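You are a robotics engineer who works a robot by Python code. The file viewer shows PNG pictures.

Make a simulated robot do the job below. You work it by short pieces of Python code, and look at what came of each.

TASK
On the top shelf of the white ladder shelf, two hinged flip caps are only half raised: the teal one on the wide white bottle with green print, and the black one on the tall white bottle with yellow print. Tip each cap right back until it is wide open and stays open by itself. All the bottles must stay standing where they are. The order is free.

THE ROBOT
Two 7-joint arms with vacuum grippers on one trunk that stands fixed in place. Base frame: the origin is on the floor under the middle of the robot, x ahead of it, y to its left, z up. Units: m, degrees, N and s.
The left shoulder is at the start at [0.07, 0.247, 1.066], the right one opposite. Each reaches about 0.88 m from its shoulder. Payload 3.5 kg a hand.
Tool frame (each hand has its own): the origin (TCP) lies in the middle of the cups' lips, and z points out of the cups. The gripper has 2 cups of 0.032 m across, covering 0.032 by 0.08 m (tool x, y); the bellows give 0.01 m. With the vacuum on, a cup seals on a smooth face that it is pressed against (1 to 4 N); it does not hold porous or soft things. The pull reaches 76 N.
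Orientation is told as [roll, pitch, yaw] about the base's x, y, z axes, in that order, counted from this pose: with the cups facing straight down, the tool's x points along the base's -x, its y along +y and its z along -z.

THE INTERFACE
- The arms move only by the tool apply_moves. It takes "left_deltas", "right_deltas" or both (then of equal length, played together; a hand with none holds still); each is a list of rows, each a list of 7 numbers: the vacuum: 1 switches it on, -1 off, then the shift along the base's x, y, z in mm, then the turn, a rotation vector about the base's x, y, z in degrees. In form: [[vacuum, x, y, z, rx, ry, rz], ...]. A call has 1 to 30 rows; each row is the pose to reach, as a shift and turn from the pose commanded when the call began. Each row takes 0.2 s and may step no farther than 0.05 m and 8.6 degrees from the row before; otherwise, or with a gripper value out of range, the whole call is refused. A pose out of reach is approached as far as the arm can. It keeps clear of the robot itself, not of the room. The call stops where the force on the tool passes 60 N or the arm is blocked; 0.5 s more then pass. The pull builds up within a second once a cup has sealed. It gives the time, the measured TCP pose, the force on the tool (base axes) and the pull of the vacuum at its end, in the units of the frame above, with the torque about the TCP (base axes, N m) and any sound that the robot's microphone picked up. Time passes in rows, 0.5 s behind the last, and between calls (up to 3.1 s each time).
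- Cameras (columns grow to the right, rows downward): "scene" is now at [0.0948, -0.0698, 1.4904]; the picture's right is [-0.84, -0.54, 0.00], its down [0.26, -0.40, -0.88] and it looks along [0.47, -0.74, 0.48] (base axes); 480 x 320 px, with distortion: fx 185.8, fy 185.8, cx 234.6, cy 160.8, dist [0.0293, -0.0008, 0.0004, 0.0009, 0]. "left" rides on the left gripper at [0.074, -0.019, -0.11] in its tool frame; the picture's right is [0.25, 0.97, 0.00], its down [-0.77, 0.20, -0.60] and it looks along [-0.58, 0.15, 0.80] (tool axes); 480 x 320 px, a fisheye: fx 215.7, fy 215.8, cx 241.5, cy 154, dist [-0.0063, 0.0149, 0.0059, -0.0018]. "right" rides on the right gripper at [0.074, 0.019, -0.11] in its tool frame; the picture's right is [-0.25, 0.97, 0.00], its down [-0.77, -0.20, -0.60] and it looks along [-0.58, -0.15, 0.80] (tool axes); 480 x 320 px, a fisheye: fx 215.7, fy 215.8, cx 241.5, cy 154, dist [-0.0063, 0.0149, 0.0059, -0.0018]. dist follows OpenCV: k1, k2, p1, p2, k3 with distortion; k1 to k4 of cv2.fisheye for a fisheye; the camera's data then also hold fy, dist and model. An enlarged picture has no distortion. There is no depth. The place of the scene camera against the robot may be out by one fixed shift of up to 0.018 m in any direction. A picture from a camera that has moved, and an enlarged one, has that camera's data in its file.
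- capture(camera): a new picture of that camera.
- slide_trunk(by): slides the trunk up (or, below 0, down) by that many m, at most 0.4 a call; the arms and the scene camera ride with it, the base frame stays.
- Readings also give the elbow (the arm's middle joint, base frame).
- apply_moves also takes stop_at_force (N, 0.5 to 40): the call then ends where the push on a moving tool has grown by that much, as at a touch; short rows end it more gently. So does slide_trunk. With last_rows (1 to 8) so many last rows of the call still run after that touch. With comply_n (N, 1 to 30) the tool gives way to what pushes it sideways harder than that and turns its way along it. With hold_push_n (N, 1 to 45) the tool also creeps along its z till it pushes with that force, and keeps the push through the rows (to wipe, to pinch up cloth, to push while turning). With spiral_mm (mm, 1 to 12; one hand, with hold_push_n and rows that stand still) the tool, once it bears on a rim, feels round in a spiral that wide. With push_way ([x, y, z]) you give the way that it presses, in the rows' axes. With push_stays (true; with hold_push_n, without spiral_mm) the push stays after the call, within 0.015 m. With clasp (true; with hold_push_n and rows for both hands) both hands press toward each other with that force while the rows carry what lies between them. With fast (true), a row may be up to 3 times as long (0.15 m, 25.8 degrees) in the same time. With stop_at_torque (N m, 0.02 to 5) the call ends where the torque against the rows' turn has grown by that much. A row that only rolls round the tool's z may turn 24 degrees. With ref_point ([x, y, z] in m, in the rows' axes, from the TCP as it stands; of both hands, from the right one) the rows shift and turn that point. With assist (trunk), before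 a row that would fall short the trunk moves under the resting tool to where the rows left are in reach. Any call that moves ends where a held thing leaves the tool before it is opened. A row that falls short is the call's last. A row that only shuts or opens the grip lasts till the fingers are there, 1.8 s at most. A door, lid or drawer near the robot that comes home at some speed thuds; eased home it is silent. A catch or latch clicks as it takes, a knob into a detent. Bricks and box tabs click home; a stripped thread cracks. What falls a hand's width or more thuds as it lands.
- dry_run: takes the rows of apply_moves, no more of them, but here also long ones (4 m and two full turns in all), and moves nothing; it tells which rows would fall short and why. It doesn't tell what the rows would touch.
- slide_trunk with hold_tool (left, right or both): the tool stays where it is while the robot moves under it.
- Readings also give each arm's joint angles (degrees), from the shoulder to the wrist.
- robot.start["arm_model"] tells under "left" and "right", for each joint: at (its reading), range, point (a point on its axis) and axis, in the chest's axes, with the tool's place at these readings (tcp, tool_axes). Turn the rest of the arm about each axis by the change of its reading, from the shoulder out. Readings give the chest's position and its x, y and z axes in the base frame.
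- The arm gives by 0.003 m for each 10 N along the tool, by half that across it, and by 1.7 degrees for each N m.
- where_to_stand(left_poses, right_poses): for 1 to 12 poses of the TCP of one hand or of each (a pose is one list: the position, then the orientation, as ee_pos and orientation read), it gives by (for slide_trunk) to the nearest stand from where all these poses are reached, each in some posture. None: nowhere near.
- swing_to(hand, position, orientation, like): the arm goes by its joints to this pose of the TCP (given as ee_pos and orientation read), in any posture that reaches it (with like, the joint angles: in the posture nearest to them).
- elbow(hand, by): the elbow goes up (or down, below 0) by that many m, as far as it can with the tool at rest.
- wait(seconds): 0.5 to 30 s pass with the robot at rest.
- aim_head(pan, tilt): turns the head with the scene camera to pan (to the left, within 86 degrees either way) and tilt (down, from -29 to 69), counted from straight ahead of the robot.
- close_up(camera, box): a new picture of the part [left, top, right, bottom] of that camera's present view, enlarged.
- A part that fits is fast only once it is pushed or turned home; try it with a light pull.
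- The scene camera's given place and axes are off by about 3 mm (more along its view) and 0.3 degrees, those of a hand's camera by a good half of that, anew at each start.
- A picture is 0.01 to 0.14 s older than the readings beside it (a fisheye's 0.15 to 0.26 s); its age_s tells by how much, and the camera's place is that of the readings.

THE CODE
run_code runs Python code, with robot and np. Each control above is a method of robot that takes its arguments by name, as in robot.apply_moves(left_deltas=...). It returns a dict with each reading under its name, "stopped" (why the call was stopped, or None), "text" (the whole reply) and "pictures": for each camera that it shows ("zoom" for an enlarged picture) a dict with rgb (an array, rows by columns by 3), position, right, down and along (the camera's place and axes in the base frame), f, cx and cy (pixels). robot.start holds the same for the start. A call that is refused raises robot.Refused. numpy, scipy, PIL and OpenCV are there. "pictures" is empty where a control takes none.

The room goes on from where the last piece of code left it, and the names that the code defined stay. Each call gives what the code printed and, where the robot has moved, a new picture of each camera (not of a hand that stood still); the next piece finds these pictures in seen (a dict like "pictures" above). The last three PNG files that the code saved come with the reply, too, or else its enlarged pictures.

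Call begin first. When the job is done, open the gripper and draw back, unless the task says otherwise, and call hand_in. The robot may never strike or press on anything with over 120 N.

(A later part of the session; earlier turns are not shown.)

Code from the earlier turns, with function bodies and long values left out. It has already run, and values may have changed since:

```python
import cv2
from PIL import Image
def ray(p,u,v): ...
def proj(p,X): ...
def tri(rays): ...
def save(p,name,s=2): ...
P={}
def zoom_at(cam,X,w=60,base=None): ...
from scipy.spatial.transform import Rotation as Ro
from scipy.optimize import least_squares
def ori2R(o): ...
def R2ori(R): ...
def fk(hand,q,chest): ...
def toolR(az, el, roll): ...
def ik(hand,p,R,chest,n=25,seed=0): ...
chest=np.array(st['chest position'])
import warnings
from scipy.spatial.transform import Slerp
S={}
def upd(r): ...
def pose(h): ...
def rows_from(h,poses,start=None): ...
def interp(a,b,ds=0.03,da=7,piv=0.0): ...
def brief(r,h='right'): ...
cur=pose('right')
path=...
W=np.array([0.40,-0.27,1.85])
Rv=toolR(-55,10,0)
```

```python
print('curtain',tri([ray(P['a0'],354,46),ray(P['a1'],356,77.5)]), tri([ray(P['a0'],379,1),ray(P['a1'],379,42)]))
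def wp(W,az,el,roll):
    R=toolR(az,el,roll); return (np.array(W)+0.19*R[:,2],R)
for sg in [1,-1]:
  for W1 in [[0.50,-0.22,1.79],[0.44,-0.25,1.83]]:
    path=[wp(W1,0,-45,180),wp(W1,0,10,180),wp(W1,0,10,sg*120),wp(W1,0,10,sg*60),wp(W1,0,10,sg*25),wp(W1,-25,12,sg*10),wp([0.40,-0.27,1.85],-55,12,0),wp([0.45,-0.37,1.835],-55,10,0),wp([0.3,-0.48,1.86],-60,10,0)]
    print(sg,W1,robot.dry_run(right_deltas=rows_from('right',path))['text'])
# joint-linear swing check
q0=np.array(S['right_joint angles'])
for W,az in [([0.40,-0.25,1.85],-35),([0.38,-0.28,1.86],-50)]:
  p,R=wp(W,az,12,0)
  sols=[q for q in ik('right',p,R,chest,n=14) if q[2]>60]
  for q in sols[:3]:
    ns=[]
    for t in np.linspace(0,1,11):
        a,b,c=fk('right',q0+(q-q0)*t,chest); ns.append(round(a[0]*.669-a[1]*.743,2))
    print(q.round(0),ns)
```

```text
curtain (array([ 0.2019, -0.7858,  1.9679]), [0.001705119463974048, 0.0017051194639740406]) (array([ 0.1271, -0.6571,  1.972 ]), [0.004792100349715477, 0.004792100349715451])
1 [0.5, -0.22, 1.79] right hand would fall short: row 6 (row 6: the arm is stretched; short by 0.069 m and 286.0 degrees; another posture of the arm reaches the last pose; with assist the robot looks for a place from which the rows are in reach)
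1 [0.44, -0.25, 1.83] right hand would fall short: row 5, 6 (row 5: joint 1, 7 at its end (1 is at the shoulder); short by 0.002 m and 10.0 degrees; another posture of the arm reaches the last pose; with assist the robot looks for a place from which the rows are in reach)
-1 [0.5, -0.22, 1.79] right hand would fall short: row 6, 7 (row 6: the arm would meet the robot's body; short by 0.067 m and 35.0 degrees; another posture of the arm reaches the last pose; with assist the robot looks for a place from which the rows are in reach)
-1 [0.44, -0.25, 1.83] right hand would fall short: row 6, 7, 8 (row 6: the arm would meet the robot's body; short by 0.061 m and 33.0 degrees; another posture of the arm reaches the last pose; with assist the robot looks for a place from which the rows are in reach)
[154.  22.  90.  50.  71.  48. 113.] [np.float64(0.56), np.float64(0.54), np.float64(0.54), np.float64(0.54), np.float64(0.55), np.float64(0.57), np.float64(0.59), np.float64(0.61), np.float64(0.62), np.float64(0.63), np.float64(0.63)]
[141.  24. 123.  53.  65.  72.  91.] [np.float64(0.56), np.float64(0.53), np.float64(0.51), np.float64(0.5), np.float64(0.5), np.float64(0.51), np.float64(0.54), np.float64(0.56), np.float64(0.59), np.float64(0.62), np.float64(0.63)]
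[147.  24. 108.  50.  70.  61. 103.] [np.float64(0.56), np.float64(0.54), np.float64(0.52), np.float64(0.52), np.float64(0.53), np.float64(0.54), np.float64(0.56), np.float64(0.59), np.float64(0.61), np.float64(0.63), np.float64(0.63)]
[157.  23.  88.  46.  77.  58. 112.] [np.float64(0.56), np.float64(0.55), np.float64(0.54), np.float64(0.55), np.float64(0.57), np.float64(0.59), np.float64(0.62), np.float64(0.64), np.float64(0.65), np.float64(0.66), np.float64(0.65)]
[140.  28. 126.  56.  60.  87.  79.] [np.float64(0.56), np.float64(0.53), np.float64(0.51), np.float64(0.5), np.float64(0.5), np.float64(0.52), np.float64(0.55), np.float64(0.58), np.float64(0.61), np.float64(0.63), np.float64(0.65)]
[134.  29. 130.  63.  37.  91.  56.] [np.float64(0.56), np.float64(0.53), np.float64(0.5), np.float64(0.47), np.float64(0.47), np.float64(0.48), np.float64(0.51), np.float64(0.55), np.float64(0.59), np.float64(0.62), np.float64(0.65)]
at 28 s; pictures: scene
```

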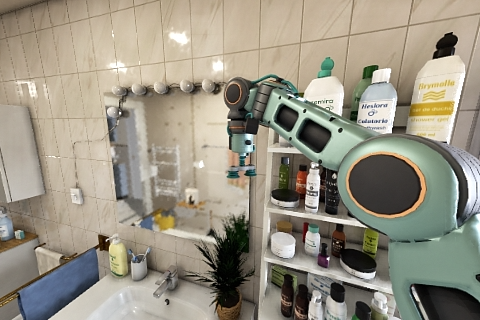

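```python
p,R=wp([0.39,-0.21,1.85],-30,12,0)
sols=[q for q in ik('right',p,R,chest,n=20) if q[2]>60]
sols.sort(key=lambda q:abs(q[2]-122))
q=sols[0];print(q.round(0))
for t in np.linspace(0,1,6):
    a,b,c=fk('right',q0+(q-q0)*t,chest); print(a,c[3],c[5])
robot.aim_head(pan=-45,tilt=-12)
r=upd(robot.swing_to(hand='right',position=list(map(float,p)),orientation=list(map(float,R2ori(R))),like=list(map(float,q)))); brief(r)
```

```text
[142.  20. 124.  52.  71.  70.  98.]
[ 0.5559 -0.247   1.581 ] [ 0.2552 -0.2804  1.6413] [ 0.5557 -0.2469  1.771 ]
[ 0.638  -0.101   1.6316] [ 0.2646 -0.2854  1.6349] [ 0.5584 -0.2017  1.7717]
[ 0.6745 -0.042   1.743 ] [ 0.2698 -0.2929  1.6303] [ 0.5386 -0.1683  1.784 ]
[ 0.6724 -0.0812  1.8367] [ 0.272  -0.3046  1.6268] [ 0.5    -0.1547  1.8054]
[ 0.6309 -0.1802  1.8805] [ 0.2722 -0.3209  1.6229] [ 0.448  -0.1676  1.8303]
[ 0.5509 -0.3029  1.8895] [ 0.2718 -0.3419  1.6169] [ 0.39   -0.21    1.8501]
stopped None | right [0.5513, -0.304, 1.8895] [-179.4, 78.0, -29.3] F [-0.2, -0.4, -0.5] T [0.02, 0.01, 0.01] q [141.8, 19.7, 122.9, 52.3, 70.8, 69.7, 98.4] elbow [0.271, -0.3398, 1.6179] chest [0.0008, 0.0002, 1.3359]
at 33 s; pictures: scene, right
```

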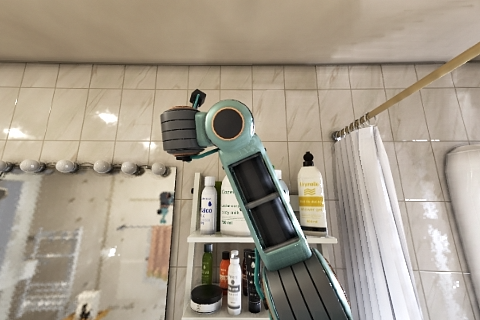

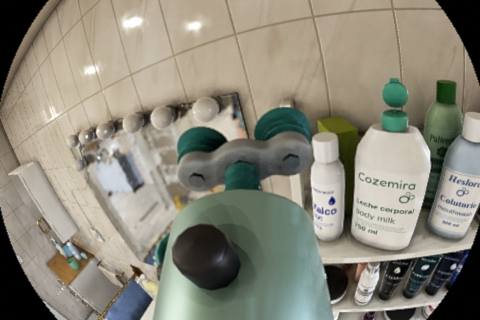

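```python
T=np.array([0.5507,-0.5169,1.858]);B=np.array([0.383,-0.688,1.876])
P['r1']=robot.capture(camera='right')['pictures']['right']
print(proj(P['r1'],[T,B]))
P['rt1']=zoom_at('right',T,90,P['r1']); save(P['rt1'],'a.png')
print({a:b for a,b in P['rt1'].items() if a!='rgb'})
print(proj(P['rt1'],[[0.5507,-0.5169,1.8825]])*2)
```

```text
[[398.3567 104.2248]
 [527.3356  85.4815]]
{'position': array([ 0.4356, -0.2584,  1.9384]), 'right': array([-0.4359, -0.865 , -0.2485]), 'down': array([-0.2721,  0.3898, -0.8798]), 'along': array([ 0.8579, -0.3159, -0.4053]), 'f': 561.5, 'cx': -320.4, 'cy': 427.4, 'age_s': 0.216}
[[395.1567 396.3261]]
at 33 s; pictures: a.png
```

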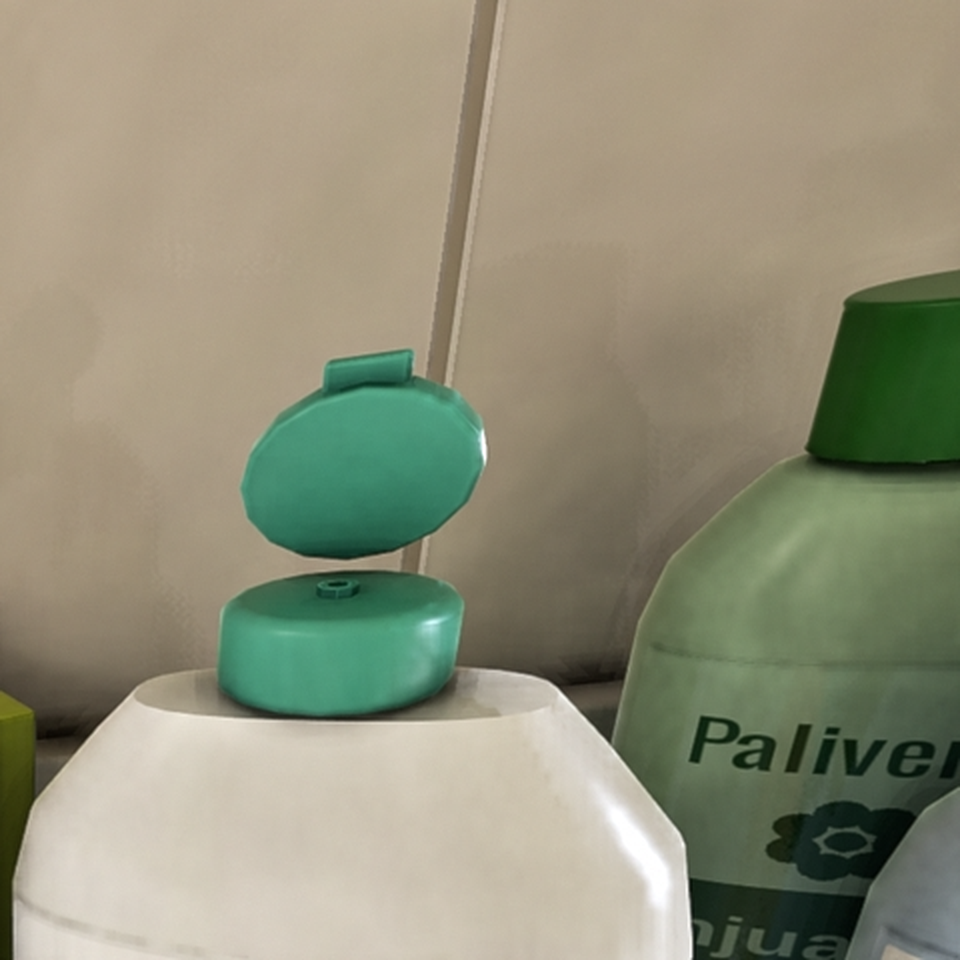

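```python
def go(h,target,ds=0.03,da=7,piv=0.0,dry=True,**kw):
    path=interp(pose(h),target,ds,da,piv)
    rows=rows_from(h,path)
    if dry:
        t=robot.dry_run(**{h+'_deltas':rows})['text']
        if 'short' in t and 'would fall' in t:
            print('DRY:',t); return None
    r=upd(robot.apply_moves(**{h+'_deltas':rows},**kw)); brief(r,h); return r
r=go('right',wp([0.33,-0.30,1.87],-55,12,0),piv=0.19)
if r:
    P['r2']=robot.capture(camera='right')['pictures']['right']
    print(proj(P['r2'],[T,B]))
    P['rt2']=zoom_at('right',T,90,P['r2']); save(P['rt2'],'a.png')
    P['rb2']=zoom_at('right',B,90,P['r2']); save(P['rb2'],'b.png')
```

```text
stopped None | right [0.4367, -0.4517, 1.9093] [179.5, 78.0, -55.4] F [-0.3, 0.3, -0.2] T [-0.01, -0.03, 0.0] q [146.2, 28.2, 127.4, 53.7, 77.3, 90.7, 89.2] elbow [0.2354, -0.3919, 1.6206] chest [0.0002, 0.0008, 1.3352]
["right joints allow a turn about the tool's z of: [110.0, -270.0]"]
[[212.1622 152.4005]
 [372.0518  95.9438]]
at 35 s; pictures: scene, right, a.png, b.png
```

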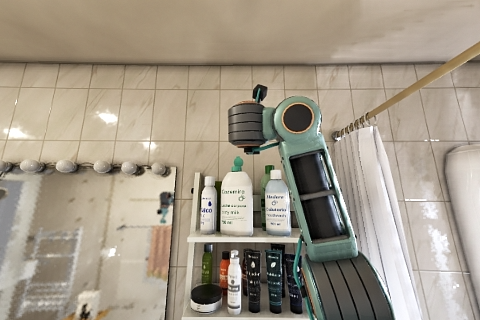

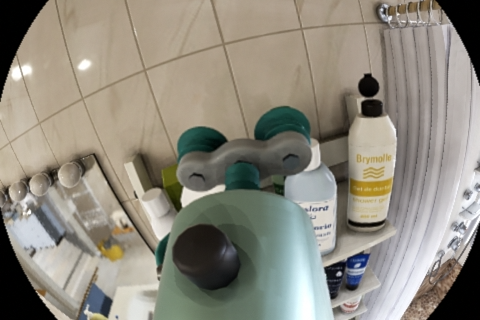

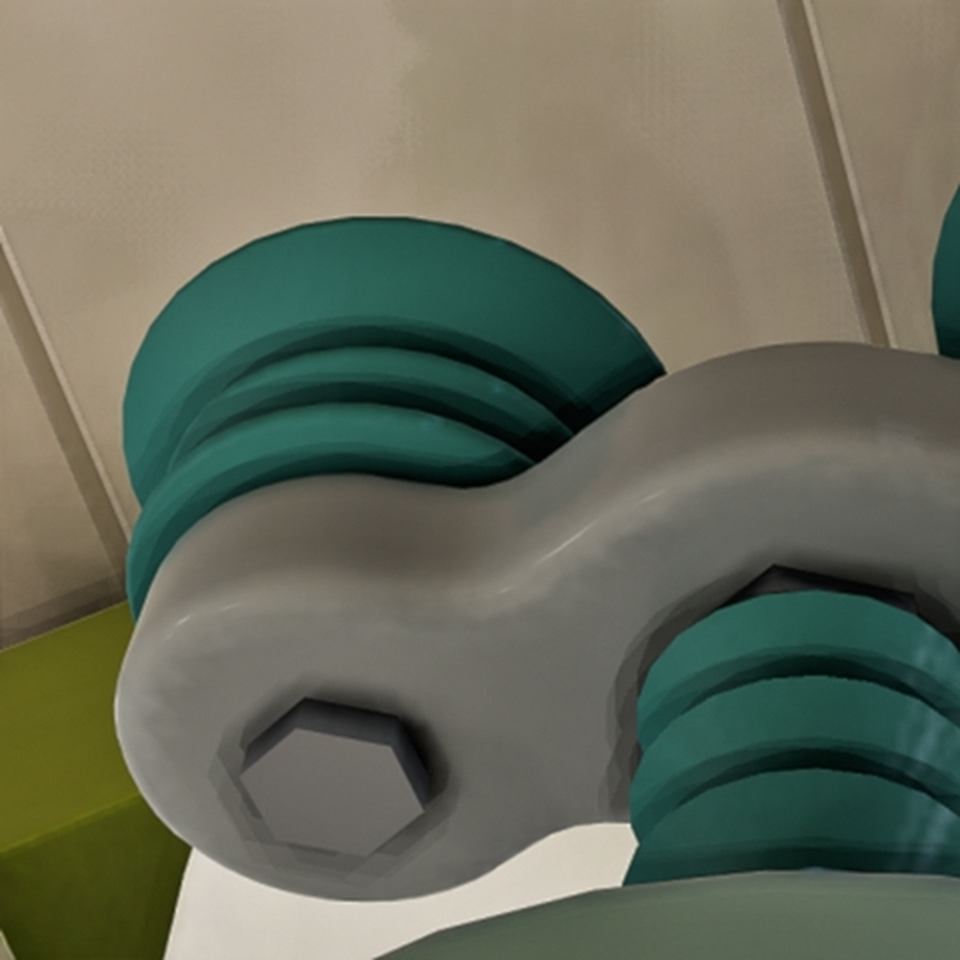

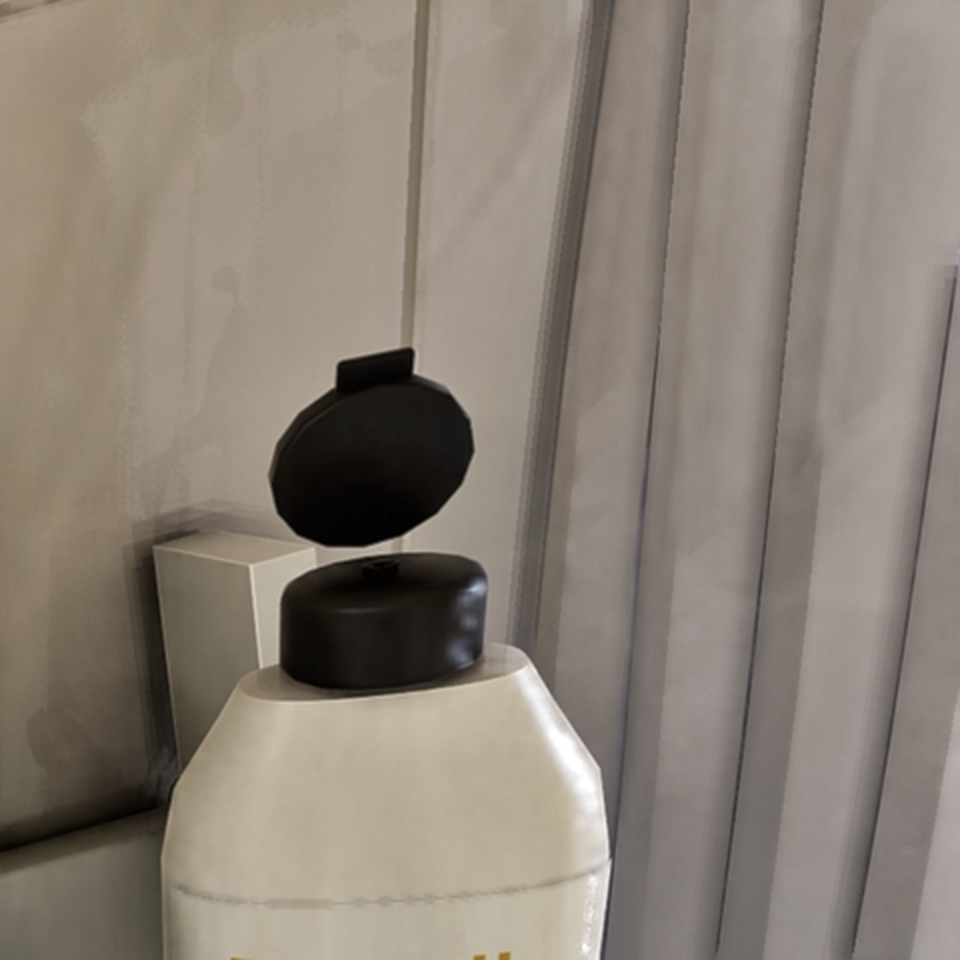

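```python
r=go('right',wp([0.25,-0.43,1.86],-42,12,0),piv=0.19)
if r:
    P['r3']=robot.capture(camera='right')['pictures']['right']
    print(proj(P['r3'],[T,B]))
    P['rt3']=zoom_at('right',T,75,P['r3']); save(P['rt3'],'a.png')
    P['rb3']=zoom_at('right',B,90,P['r3']); save(P['rb3'],'b.png')
```

```text
stopped None | right [0.3868, -0.5531, 1.8987] [179.1, 78.1, -42.8] F [0.2, -0.2, 0.3] T [-0.04, 0.02, -0.01] q [148.1, 42.2, 136.2, 59.6, 79.7, 74.0, 79.8] elbow [0.1996, -0.4707, 1.5849] chest [-0.0001, -0.0008, 1.3365]
["right joints allow a turn about the tool's z of: [100.0, -270.0]"]
[[149.295  164.8445]
 [344.6297 110.818 ]]
at 37 s; pictures: scene, right, a.png, b.png
```

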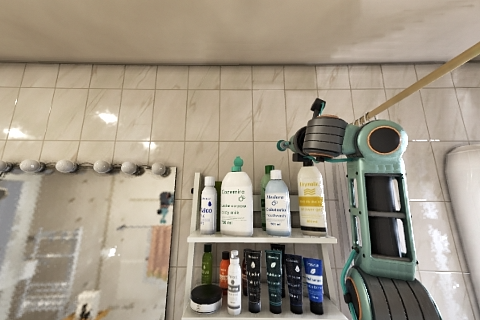

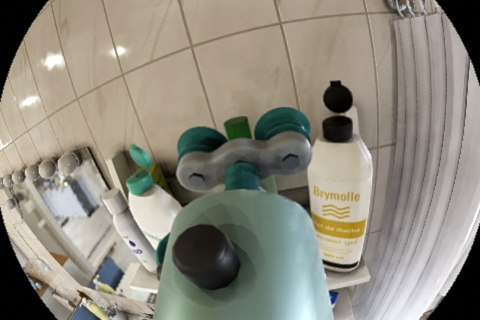

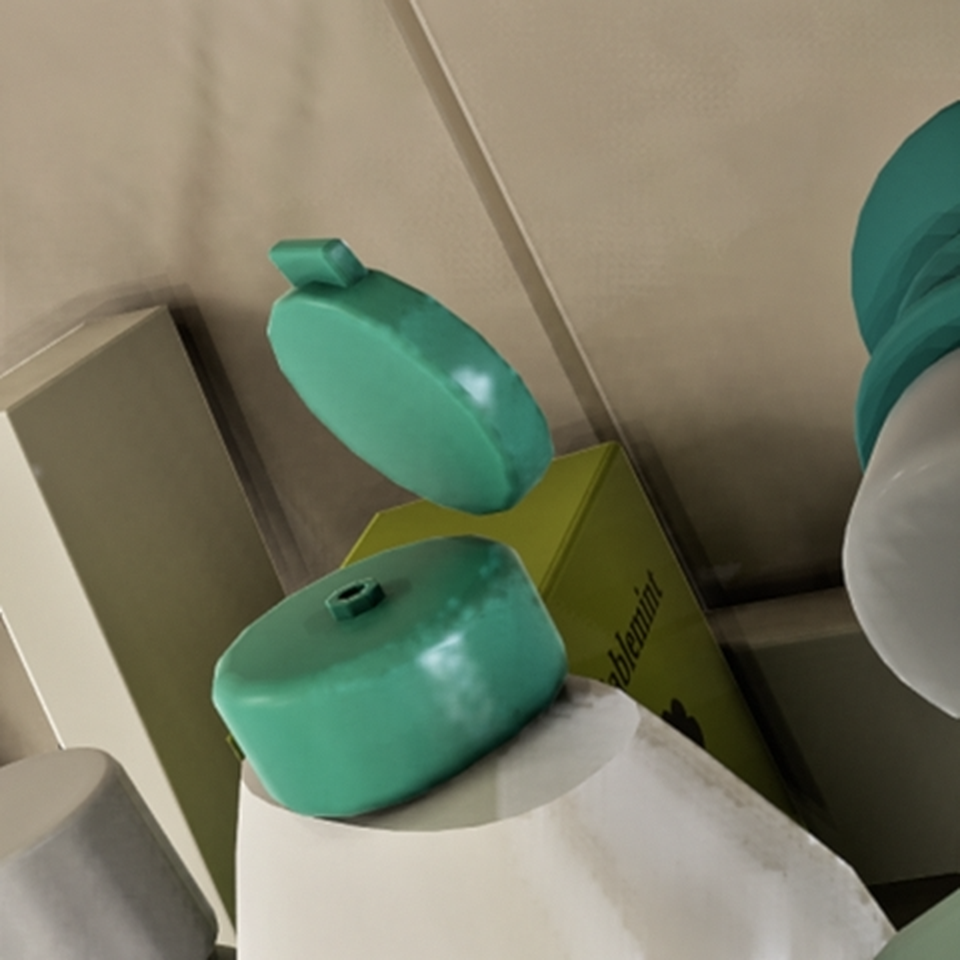

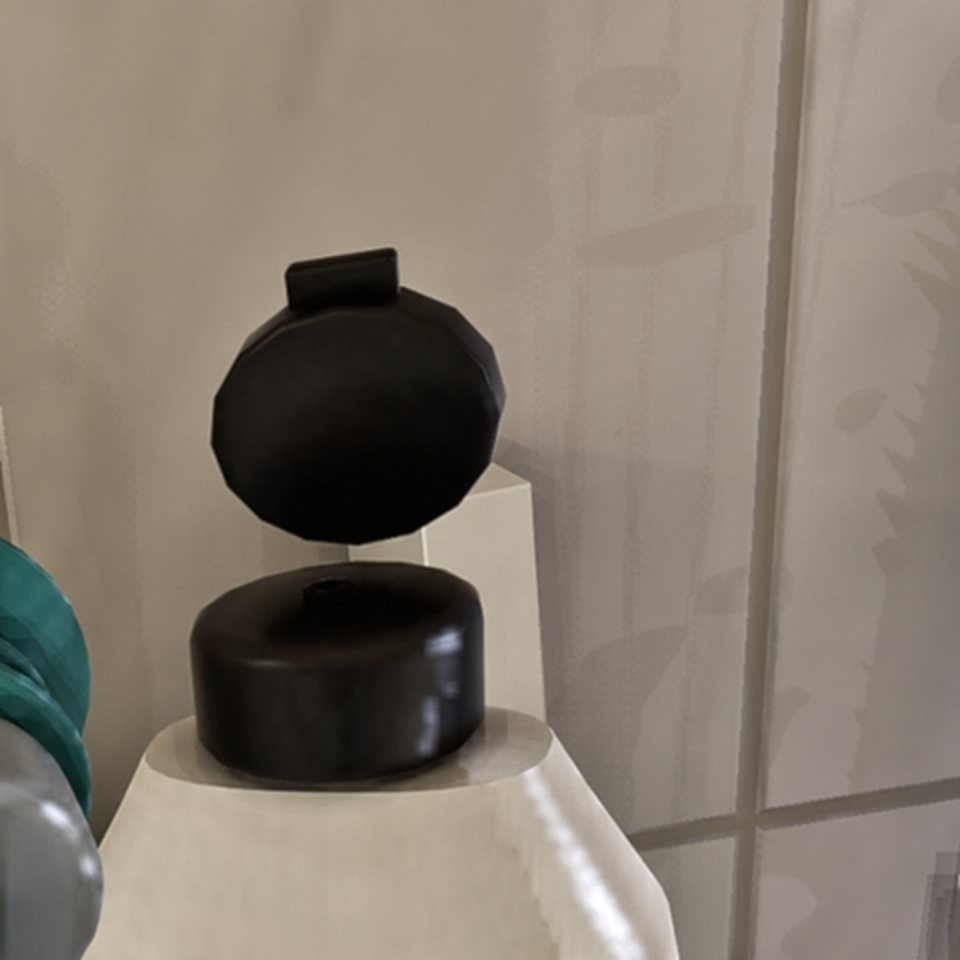

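```python
def tr(*a): return tri([ray(P[k],u/2-0.25,v/2-0.25) for k,u,v in a])
print('T spout',tr(('rt1',338,584),('rt3',354,592)))
print('T tabL',tr(('rt1',326,364),('rt3',271,253)))
print('T tabR',tr(('rt1',410,353),('rt3',324,254)))
print('T tabC all',tr(('rt1',368,356),('rt3',300,248),('zt2',480,224),('zt0',448,146)))
print('B spout',tr(('rb2',381,564),('rb3',329,585)))
print('B tabL',tr(('rb2',338,364),('rb3',287,268)))
print('B tabR',tr(('rb2',412,350),('rb3',394,253)))
print('B tabC all',tr(('rb2',375,356),('rb3',341,259),('zb2',469,278),('zb0',572,200)))
print('postR',tr(('rb2',250,566),('rb3',425,502)),tr(('rb2',314,548),('rb3',530,484)))
```

```text
T spout (array([ 0.5463, -0.4952,  1.855 ]), [9.649487738259716e-05, 9.649487738221251e-05])
T tabL (array([ 0.5559, -0.5046,  1.8912]), [0.0003188990005838132, 0.0003188990005846046])
T tabR (array([ 0.5456, -0.5083,  1.8911]), [0.0002940218186930602, 0.00029402181869256236])
T tabC all (array([ 0.553 , -0.5142,  1.8868]), [0.003882361470866784, 0.008014494936495675, 0.00551519711723129, 0.005033812616566495])
B spout (array([ 0.3823, -0.6673,  1.8748]), [9.63693000765483e-05, 9.636930007642939e-05])
B tabL (array([ 0.3913, -0.6781,  1.9098]), [0.0002694677569811692, 0.0002694677569809956])
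B tabR (array([ 0.3804, -0.6814,  1.9097]), [0.00027320999159388996, 0.00027320999159391695])
B tabC all (array([ 0.3893, -0.6976,  1.9058]), [0.0022884082159141243, 0.005194796003487411, 0.0036485606879085764, 0.0022124852005806456])
postR (array([ 0.4219, -0.7725,  1.8491]), [8.917140717186364e-05, 8.917140717146796e-05]) (array([ 0.4089, -0.7822,  1.8495]), [0.00021691590342207863, 0.00021691590342207384])
at 37 s; pictures: none, as the robot has not moved
```

```python
from scipy.optimize import minimize
def capparts(m,ang):
    c=np.array(m['c']);az=np.radians(m['az']);d=np.array([np.cos(az),np.sin(az),0]);l=np.array([-np.sin(az),np.cos(az),0]);Z=np.array([0,0,1.])
    th=np.linspace(0,2*np.pi,32,endpoint=False);cs,sn=np.cos(th)[:,None],np.sin(th)[:,None]
    ring=c+m['r']*(cs*d+sn*l)
    collar=np.r_[ring,ring-Z*m['h']]
    H=c+m['hs']*d+m['hz']*Z
    a=np.radians(ang);u=-np.cos(a)*d+np.sin(a)*Z; w=np.sin(a)*d+np.cos(a)*Z  # u along lid, w to its outer side
    ring=H+m['hs']*u+m['rl']*(cs*u+sn*l)+m['w0']*w
    lid=np.r_[ring,ring+m['t']*w]
    tab=np.array([H+uu*u+ll*l+ww*w for uu in (m['hs']+m['rl']-0.001,m['L']) for ll in(-0.0057,0.0057) for ww in (m['w0']+m['tw'],m['w0']+m['tw']+0.003)])
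    return collar,lid,tab
def draw(p,m,ang,s=2,col=(255,0,0),im=None):
    if im is None: im=cv2.resize(np.ascontiguousarray(p['rgb']),None,fx=s,fy=s,interpolation=cv2.INTER_CUBIC)
    for part in capparts(m,ang):
        uv=(proj(p,part)+0.5)*s
        cv2.polylines(im,[cv2.convexHull(uv.astype(np.float32)).astype(np.int32)],True,col,1)
    return im
def mask(p,kind):
    a=p['rgb'].astype(int)
    if kind=='T':
        hsv=cv2.cvtColor(np.ascontiguousarray(p['rgb']),cv2.COLOR_RGB2HSV)
        return (hsv[...,0]>68)&(hsv[...,0]<92)&(hsv[...,1]>70)
    return a.max(2)<60
def contour_pts(p,kind,m,ang):
    mk=mask(p,kind).astype(np.uint8)
    roi=np.zeros_like(mk)
    for part in capparts(m,ang): cv2.fillConvexPoly(roi,cv2.convexHull(proj(p,part).astype(np.float32)).astype(np.int32),1)
    roi=cv2.dilate(roi,np.ones((31,31),np.uint8))
    cs,_=cv2.findContours(mk*roi,cv2.RETR_EXTERNAL,cv2.CHAIN_APPROX_NONE)
    return np.concatenate([c[:,0] for c in cs if len(c)>100])[::3].astype(float)
def sd(p,m,ang,pts):
    out=[]
    for part in capparts(m,ang):
        h=cv2.convexHull(proj(p,part).astype(np.float64).astype(np.float32),returnPoints=False)[:,0]
        h=proj(p,part)[h]; e=np.roll(h,-1,0)-h; n=np.stack([e[:,1],-e[:,0]],1); n/=np.linalg.norm(n,axis=1)[:,None]+1e-9
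        if ((h.mean(0)-h[0])@n[0])>0: n=-n
        out.append(((pts[:,None,:]-h[None])*n[None]).sum(2).max(1))
    return np.min(out,0)
M={'T':dict(c=[0.5463,-0.4952,1.8525],az=-69,r=0.0175,h=0.016,hs=0.0175,hz=0.002,rl=0.017,w0=0.0,t=0.006,L=0.039,tw=0.001),
   'B':dict(c=[0.3823,-0.6673,1.8725],az=-74,r=0.017,h=0.016,hs=0.017,hz=0.002,rl=0.0165,w0=0.0,t=0.006,L=0.038,tw=0.001)}
A0={}
ims=[]
for kind,ks in [('T',['rt1','rt3']),('B',['rb2','rb3'])]:
    m0=M[kind]; cp={k:contour_pts(P[k],kind,m0,80) for k in ks}
    keys=['r','h','hs','hz','rl','t','L','tw']
    def mk(x):
        m=dict(m0);m['c']=list(np.array(m0['c'])+x[:3]/1000);m['az']=m0['az']+x[3]
        for i,k in enumerate(keys): m[k]=m0[k]+x[5+i]/1000
        return m,80+x[4]
    f=lambda x: np.r_[np.concatenate([sd(P[k],*mk(x),cp[k]) for k in ks]),x*0.3]
    s=least_squares(f,np.zeros(13),loss='soft_l1',diff_step=None,x_scale=1.0)
    M[kind],A0[kind]=mk(s.x); print(kind,{k:np.round(v,4) for k,v in M[kind].items()},A0[kind],np.median(abs(s.fun)))
    ims.append(np.concatenate([draw(P[k],M[kind],A0[kind],1) for k in ks],1))
Image.fromarray(np.concatenate(ims,0)).save('a.png')
```

```text
T {'c': array([ 0.546 , -0.495 ,  1.8504]), 'az': np.float64(-67.3255), 'r': np.float64(0.0163), 'h': np.float64(0.0134), 'hs': np.float64(0.0176), 'hz': np.float64(0.0031), 'rl': np.float64(0.0161), 'w0': np.float64(0.0), 't': np.float64(0.0059), 'L': np.float64(0.0375), 'tw': np.float64(0.0023)} 77.35733326964306 0.6652992875389756
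B {'c': array([ 0.3829, -0.6682,  1.8715]), 'az': np.float64(-75.0899), 'r': np.float64(0.0153), 'h': np.float64(0.0169), 'hs': np.float64(0.0144), 'hz': np.float64(0.0041), 'rl': np.float64(0.0155), 'w0': np.float64(0.0), 't': np.float64(0.0052), 'L': np.float64(0.0337), 'tw': np.float64(0.0022)} 79.99009837588892 0.7364746638274593
at 37 s; pictures: a.png
```

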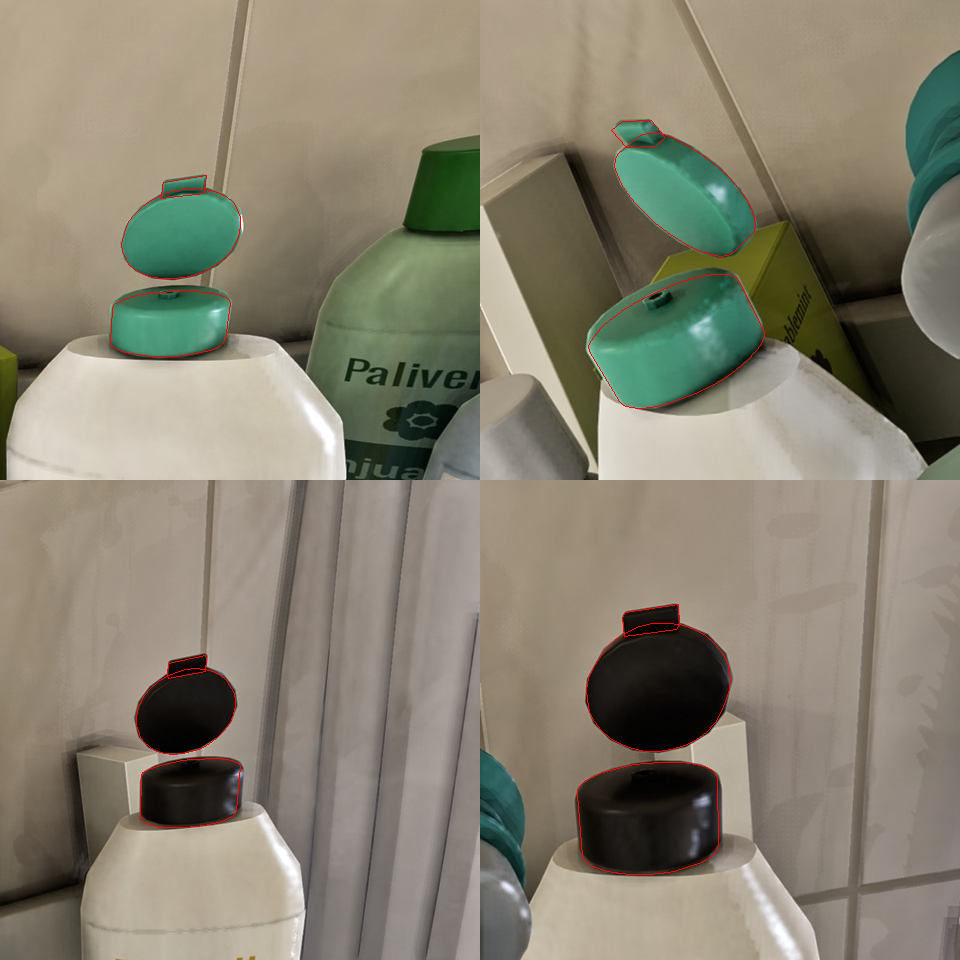

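```python
qL=np.array(S['left_joint angles'])
print('green cap',tri([ray(P['r1'],446,83),ray(P['r3'],236,119)]))
print('mouthwash cap',tri([ray(P['r1'],472,115),ray(P['r2'],308,142)]))
for az,el,roll in [(-65,40,90),(-60,35,110)]:
    p,R=wp([0.53,0.02,1.745],az,el,roll)
    cam=dict(P['r1']);cam['position']=p+R@np.array([0.074,-0.019,-0.11]);cam['right']=R@np.array([0.25,0.97,0]);cam['down']=R@np.array([-.77,.2,-.6]);cam['along']=R@np.array([-.58,.15,.8])
    print(p,cam['position'],proj(cam,[T,B]))
    path=interp(pose('left'),(p,R),piv=0.19,ds=0.04)
    print(len(path),robot.dry_run(left_deltas=rows_from('left',path))['text'])
    print(np.array([a for a,b in path])[::3])
    for q in ik('left',p,R,chest,n=8): print(q.round(0),fk('left',q,chest)[2][3])
```

```text
green cap (array([ 0.5151, -0.6401,  1.8707]), [0.002379953952655827, 0.0023799539526557253])
mouthwash cap (array([ 0.4644, -0.6089,  1.8342]), [0.0007630491267251163, 0.000763049126725275])
[ 0.5915 -0.1119  1.8671] [ 0.6281 -0.0153  1.7819] [[118.3401 132.393 ]
 [124.4359 176.1627]]
25 every row is in reach
[[ 0.5752  0.2423  1.5794]
 [ 0.6307  0.2205  1.5927]
 [ 0.6783  0.1888  1.6235]
 [ 0.7117  0.1477  1.6675]
 [ 0.7263  0.099   1.719 ]
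 [ 0.72    0.0453  1.7711]
 [ 0.6931 -0.01    1.8169]
 [ 0.6485 -0.0635  1.8505]
 [ 0.5915 -0.1119  1.8671]]
[ 134.    2.   76.   46.  -23.    2. -130.] [0.332  0.2269 1.5806]
[114.  -5. 140.  48.  12.  -3. 171.] [0.3847 0.1969 1.5019]
[114.  -5. 140.  48.  12.  -3. 172.] [0.3846 0.1974 1.5022]
[ 131.    2.   85.   47.  -19.   -1. -138.] [0.3415 0.2299 1.5702]
[ 0.6078 -0.1148  1.854 ] [ 0.6297 -0.0267  1.7555] [[109.0382 117.1496]
 [ 98.7036 161.32  ]]
23 every row is in reach
[[ 0.5755  0.2388  1.5794]
 [ 0.6311  0.2066  1.5925]
 [ 0.6774  0.1653  1.6232]
 [ 0.7081  0.1163  1.6672]
 [ 0.7189  0.0622  1.7184]
 [ 0.7078  0.0059  1.7699]
 [ 0.676  -0.049   1.8148]
 [ 0.627  -0.0995  1.8469]]
[ 128.    3.   96.   48.   -7.   -1. -130.] [0.3497 0.2335 1.5608]
[ 138.    2.   70.   47.  -19.    3. -106.] [0.3204 0.227  1.5924]
[141.  -0.  59.  46. -24.   6. -96.] [0.308  0.2188 1.6031]
at 37 s; pictures: scene
```

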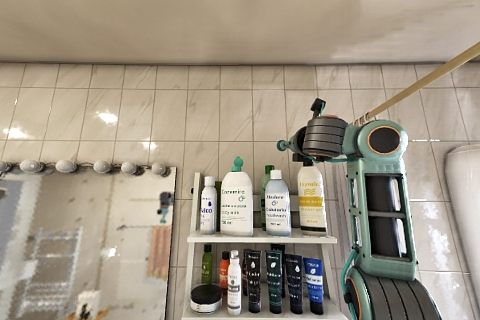

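```python
r=go('left',wp([0.53,0.02,1.755],-65,35,90),piv=0.19,ds=0.04)
def look(cam,X,w=60,key=None,base=None):
    p=zoom_at(cam,X,w,base)
    if key:P[key]=p
    return p
P['l0']=robot.capture(camera='left')['pictures']['left']
print(proj(P['l0'],[T,B]))
look('left',T,48,'lt0',P['l0']);look('left',B,48,'lb0',P['l0'])
Image.fromarray(draw(P['lt0'],M['T'],A0['T'])).save('a.png');Image.fromarray(draw(P['lb0'],M['B'],A0['B'])).save('b.png')
print(P['lt0']['f'],P['lt0']['rgb'].shape)
```

```text
stopped None | left [0.5935, -0.1201, 1.8618] [124.9, -0.1, -155.1] F [0.6, 0.4, 0.2] T [0.0, 0.03, -0.02] q [151.6, -16.0, 2.2, 38.9, -37.4, 29.3, -61.2] elbow [0.259, 0.1471, 1.6237] chest [-0.0004, -0.0012, 1.3365]
["left joints allow a turn about the tool's z of: [0.0, -360.0]"]
[[133.4571 130.222 ]
 [137.2369 173.9642]]
1594.4 (480, 480, 3)
at 44 s; pictures: scene, left, a.png, b.png
```

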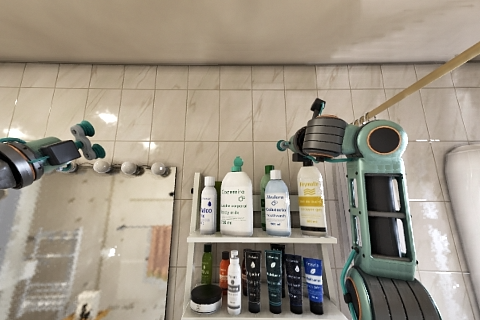

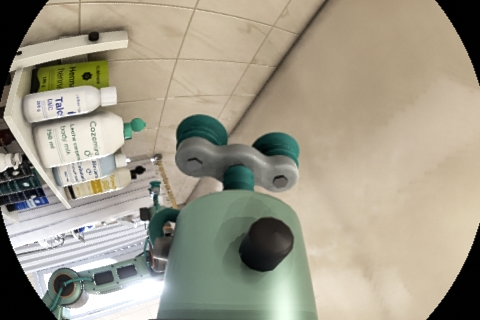

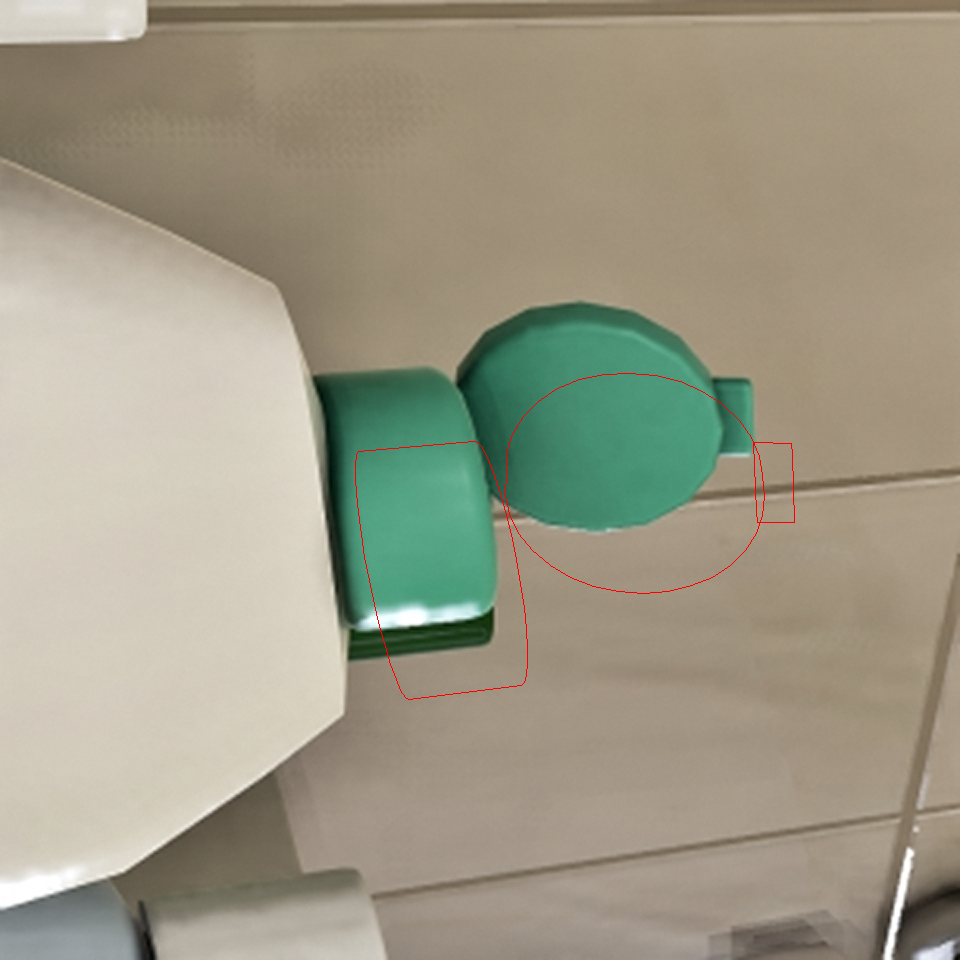

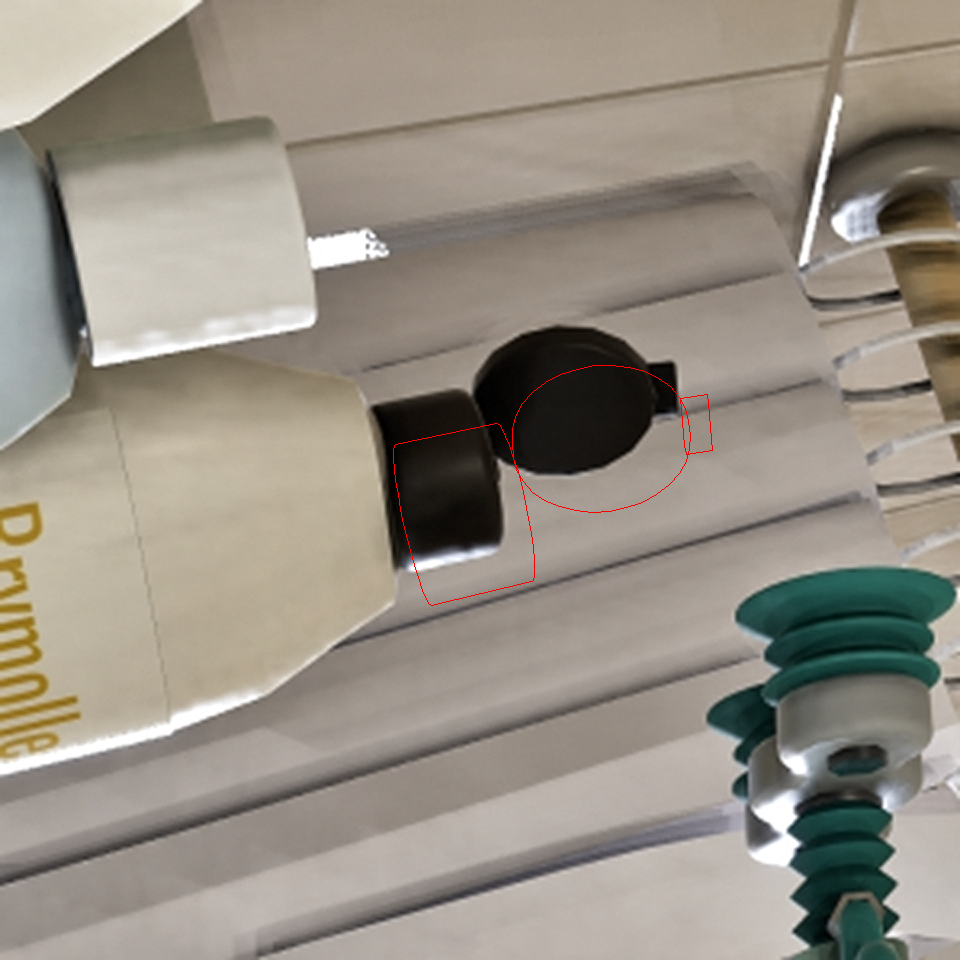

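```python
r=upd(robot.wait(seconds=1)); brief(r); brief(r,'left')
def cupring(pR,side,zoff=0,rad=0.016):
    p,R=pR; th=np.linspace(0,2*np.pi,40)[:,None]
    return p+side*0.024*R[:,1]+zoff*R[:,2]+rad*(np.cos(th)*R[:,0]+np.sin(th)*R[:,1])
def drawcups(im,p,s=2,pR=None):
    for side in(-1,1):
        cv2.polylines(im,[((proj(p,cupring(pR or pose('right'),side))+0.5)*s).astype(np.int32)],True,(255,255,0),1)
    return im
P['l1']=robot.capture(camera='left')['pictures']['left']
print(P['l1']['position'],P['l0']['position'],P['l1']['along'],P['l0']['along'])
z=look('left',(pose('right')[0]+T)/2,100,'lx',P['l1'])
im=draw(z,M['T'],A0['T']);im=draw(z,M['B'],A0['B'],im=im);Image.fromarray(drawcups(im,z)).save('a.png')
P['r4']=robot.capture(camera='right')['pictures']['right']
print(P['r4']['position'],P['r3']['position'],P['r4']['along'],P['r3']['along'])
z=robot.close_up(camera='right',box=[110,60,380,240])['pictures']['zoom']
im=draw(z,M['T'],A0['T']);im=draw(z,M['B'],A0['B'],im=im);Image.fromarray(drawcups(im,z)).save('b.png')
z=look('scene',pose('right')[0],90)
im=draw(z,M['T'],A0['T']);im=draw(z,M['B'],A0['B'],im=im);Image.fromarray(drawcups(im,z)).save('c.png')
```

```text
stopped None | right [0.3868, -0.5534, 1.8986] [179.3, 78.1, -42.8] F [0.2, 0.5, -0.4] T [-0.02, 0.0, 0.0] q [148.1, 42.1, 136.1, 59.6, 79.6, 74.1, 79.8] elbow [0.202, -0.4719, 1.5855] chest [-0.0002, -0.0011, 1.3365]
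stopped None | left [0.5927, -0.1195, 1.8607] [124.9, -0.1, -155.1] F [-1.0, -0.3, -1.0] T [-0.03, 0.02, -0.02] q [151.8, -16.0, 2.2, 39.2, -37.5, 29.4, -61.3] elbow [0.2576, 0.1472, 1.6239] chest [-0.0002, -0.0011, 1.3365]
[ 0.627  -0.017   1.7823] [ 0.6279 -0.0162  1.7844] [-0.2908 -0.7617  0.5791] [-0.29   -0.7607  0.5807]
[ 0.2821 -0.4849  1.9471] [ 0.2821 -0.4847  1.9472] [ 0.7684 -0.4918 -0.4096] [ 0.7689 -0.4913 -0.4093]
at 45 s; pictures: scene, a.png, b.png, c.png
```

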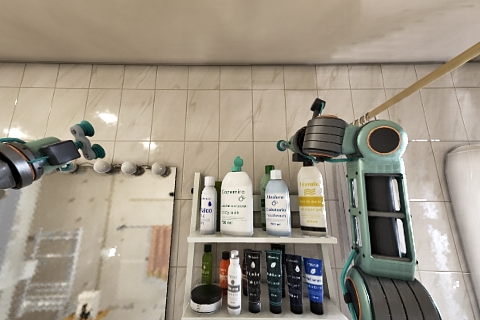

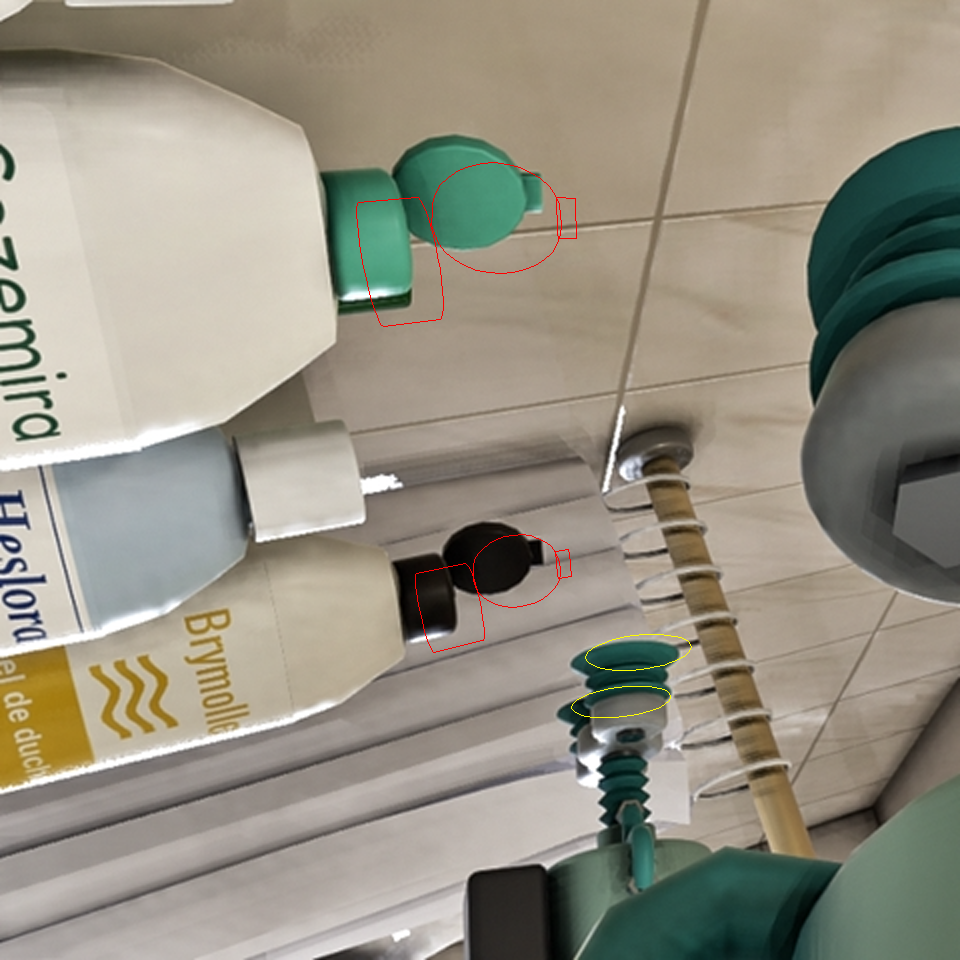

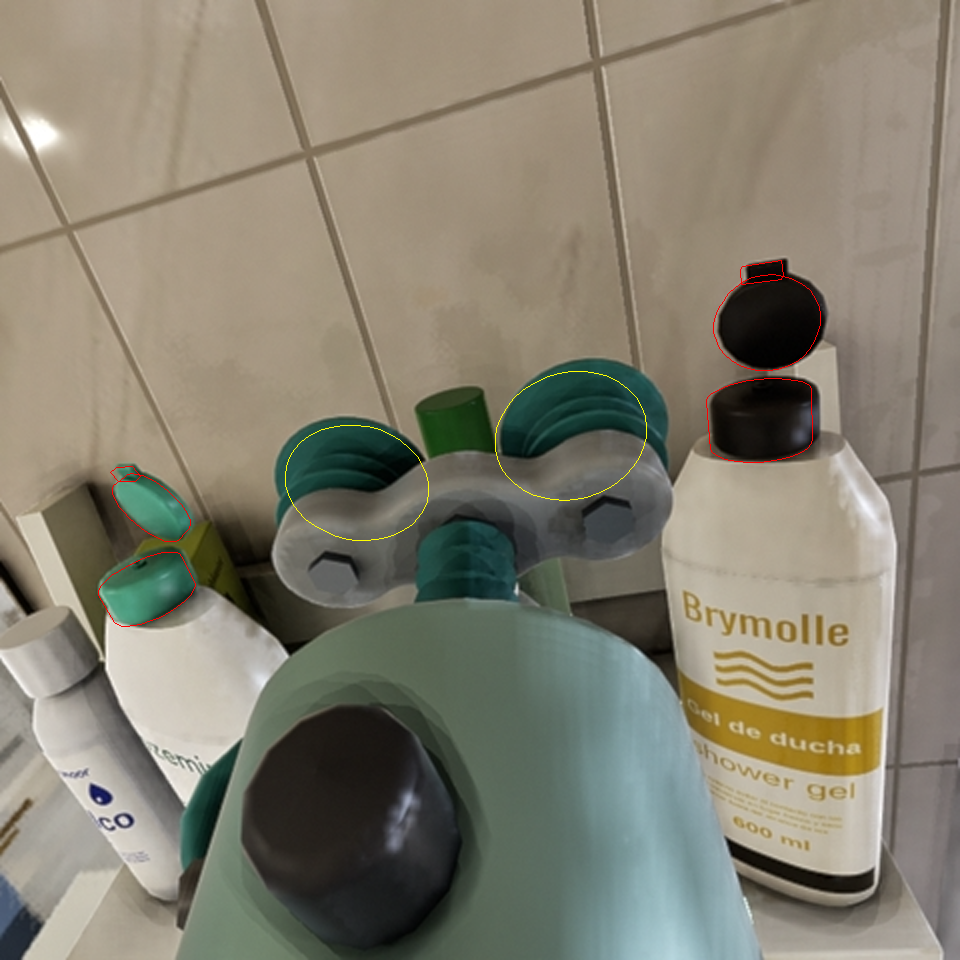

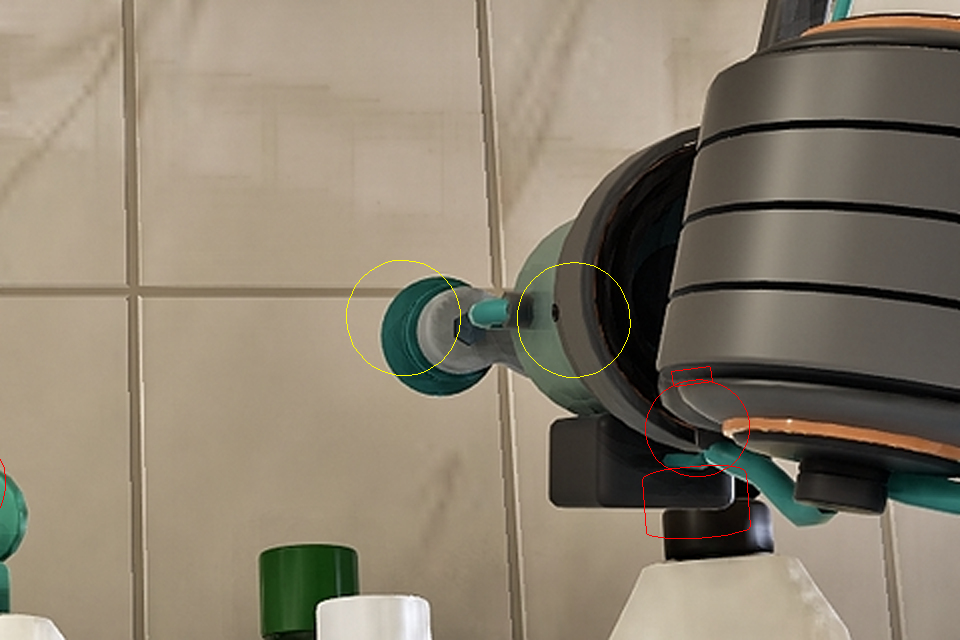

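```python
def frame(m):
    az=np.radians(m['az']);d=np.array([np.cos(az),np.sin(az),0]);l=np.array([-np.sin(az),np.cos(az),0])
    return np.array(m['c'])+m['hs']*d+[0,0,m['hz']],d,l
CY=0.025
def tcp_for(m,s,l,z,R,side=-1):
    H,d,lv=frame(m); Q=H+s*d+l*lv+[0,0,z]
    return (Q-side*CY*R[:,1]+0.016*R[:,0],R)
def Qnow(m,side=-1):
    p,R=pose('right');H,d,lv=frame(m);Q=p+side*CY*R[:,1]-0.016*R[:,0]-H
    return np.array([Q@d,Q@lv,Q[2]])*1000
RT=toolR(-63,10,0)
pre=tcp_for(M['T'],-0.045,0,0.026,RT)
path=interp(pose('right'),pre,piv=0.19)
arc=[tcp_for(M['T'],-0.027*np.cos(a),0,0.027*np.sin(a),RT) for a in np.radians([75,90,110,130,150,170,180])]
print(np.array([p for p,R in path]))
print(robot.dry_run(right_deltas=rows_from('right',path+arc))['text'])
```

```text
[[ 0.4    -0.5468  1.8983]
 [ 0.4131 -0.5399  1.898 ]
 [ 0.426  -0.533   1.8976]
 [ 0.4387 -0.5258  1.8973]
 [ 0.4513 -0.5184  1.8969]
 [ 0.4637 -0.5108  1.8966]
 [ 0.4759 -0.5031  1.8963]
 [ 0.488  -0.4951  1.8959]
 [ 0.5    -0.4869  1.8956]
 [ 0.5118 -0.4785  1.8952]]
every row is in reach
at 45 s; pictures: scene
```

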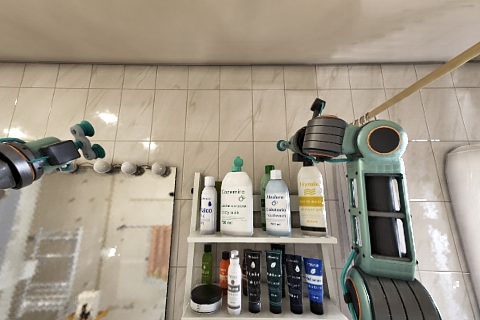

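```python
r=go('right',pre,piv=0.19,ds=0.02)
r=upd(robot.wait(seconds=0.7)); brief(r); print(Qnow(M['T']))
def rot(im): return np.ascontiguousarray(np.rot90(im,1))
LB={'T':[100,102,172,150]}
def views(kind,ang=None,over=True):
    z=robot.close_up(camera='left',box=LB[kind])['pictures']['zoom']
    im=cv2.resize(np.ascontiguousarray(z['rgb']),None,fx=2,fy=2,interpolation=cv2.INTER_CUBIC)
    if over: im=drawcups(draw(z,M[kind],ang or A0[kind],im=im),z)
    Image.fromarray(rot(im)).save('a.png')
    z2=robot.close_up(camera='right',box=[150,90,330,210])['pictures']['zoom']
    im=cv2.resize(np.ascontiguousarray(z2['rgb']),None,fx=2,fy=2,interpolation=cv2.INTER_CUBIC)
    if over: im=drawcups(draw(z2,M[kind],ang or A0[kind],im=im),z2)
    Image.fromarray(im).save('b.png')
    return z,z2
LB['T']=[102,114,174,162]
P['lt1'],P['rt5']=views('T')
```

```text
stopped None | right [0.5119, -0.4768, 1.8968] [179.8, 79.9, -63.3] F [0.8, 0.4, -0.8] T [-0.01, -0.02, 0.01] q [145.0, 27.3, 106.7, 45.4, 48.9, 83.8, 76.4] elbow [0.2529, -0.3839, 1.6135] chest [-0.0003, -0.001, 1.3365]
["right joints allow a turn about the tool's z of: [220.0, -360.0]"]
stopped None | right [0.512, -0.4766, 1.8967] [179.7, 79.8, -63.4] F [-0.4, 0.0, -0.3] T [0.0, 0.05, -0.04] q [144.9, 27.3, 106.7, 45.5, 48.9, 83.9, 76.4] elbow [0.2539, -0.3834, 1.6104] chest [-0.0003, -0.0011, 1.3365]
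[-46.6144   0.8704  27.453 ]
at 50 s; pictures: scene, right, a.png, b.png
```

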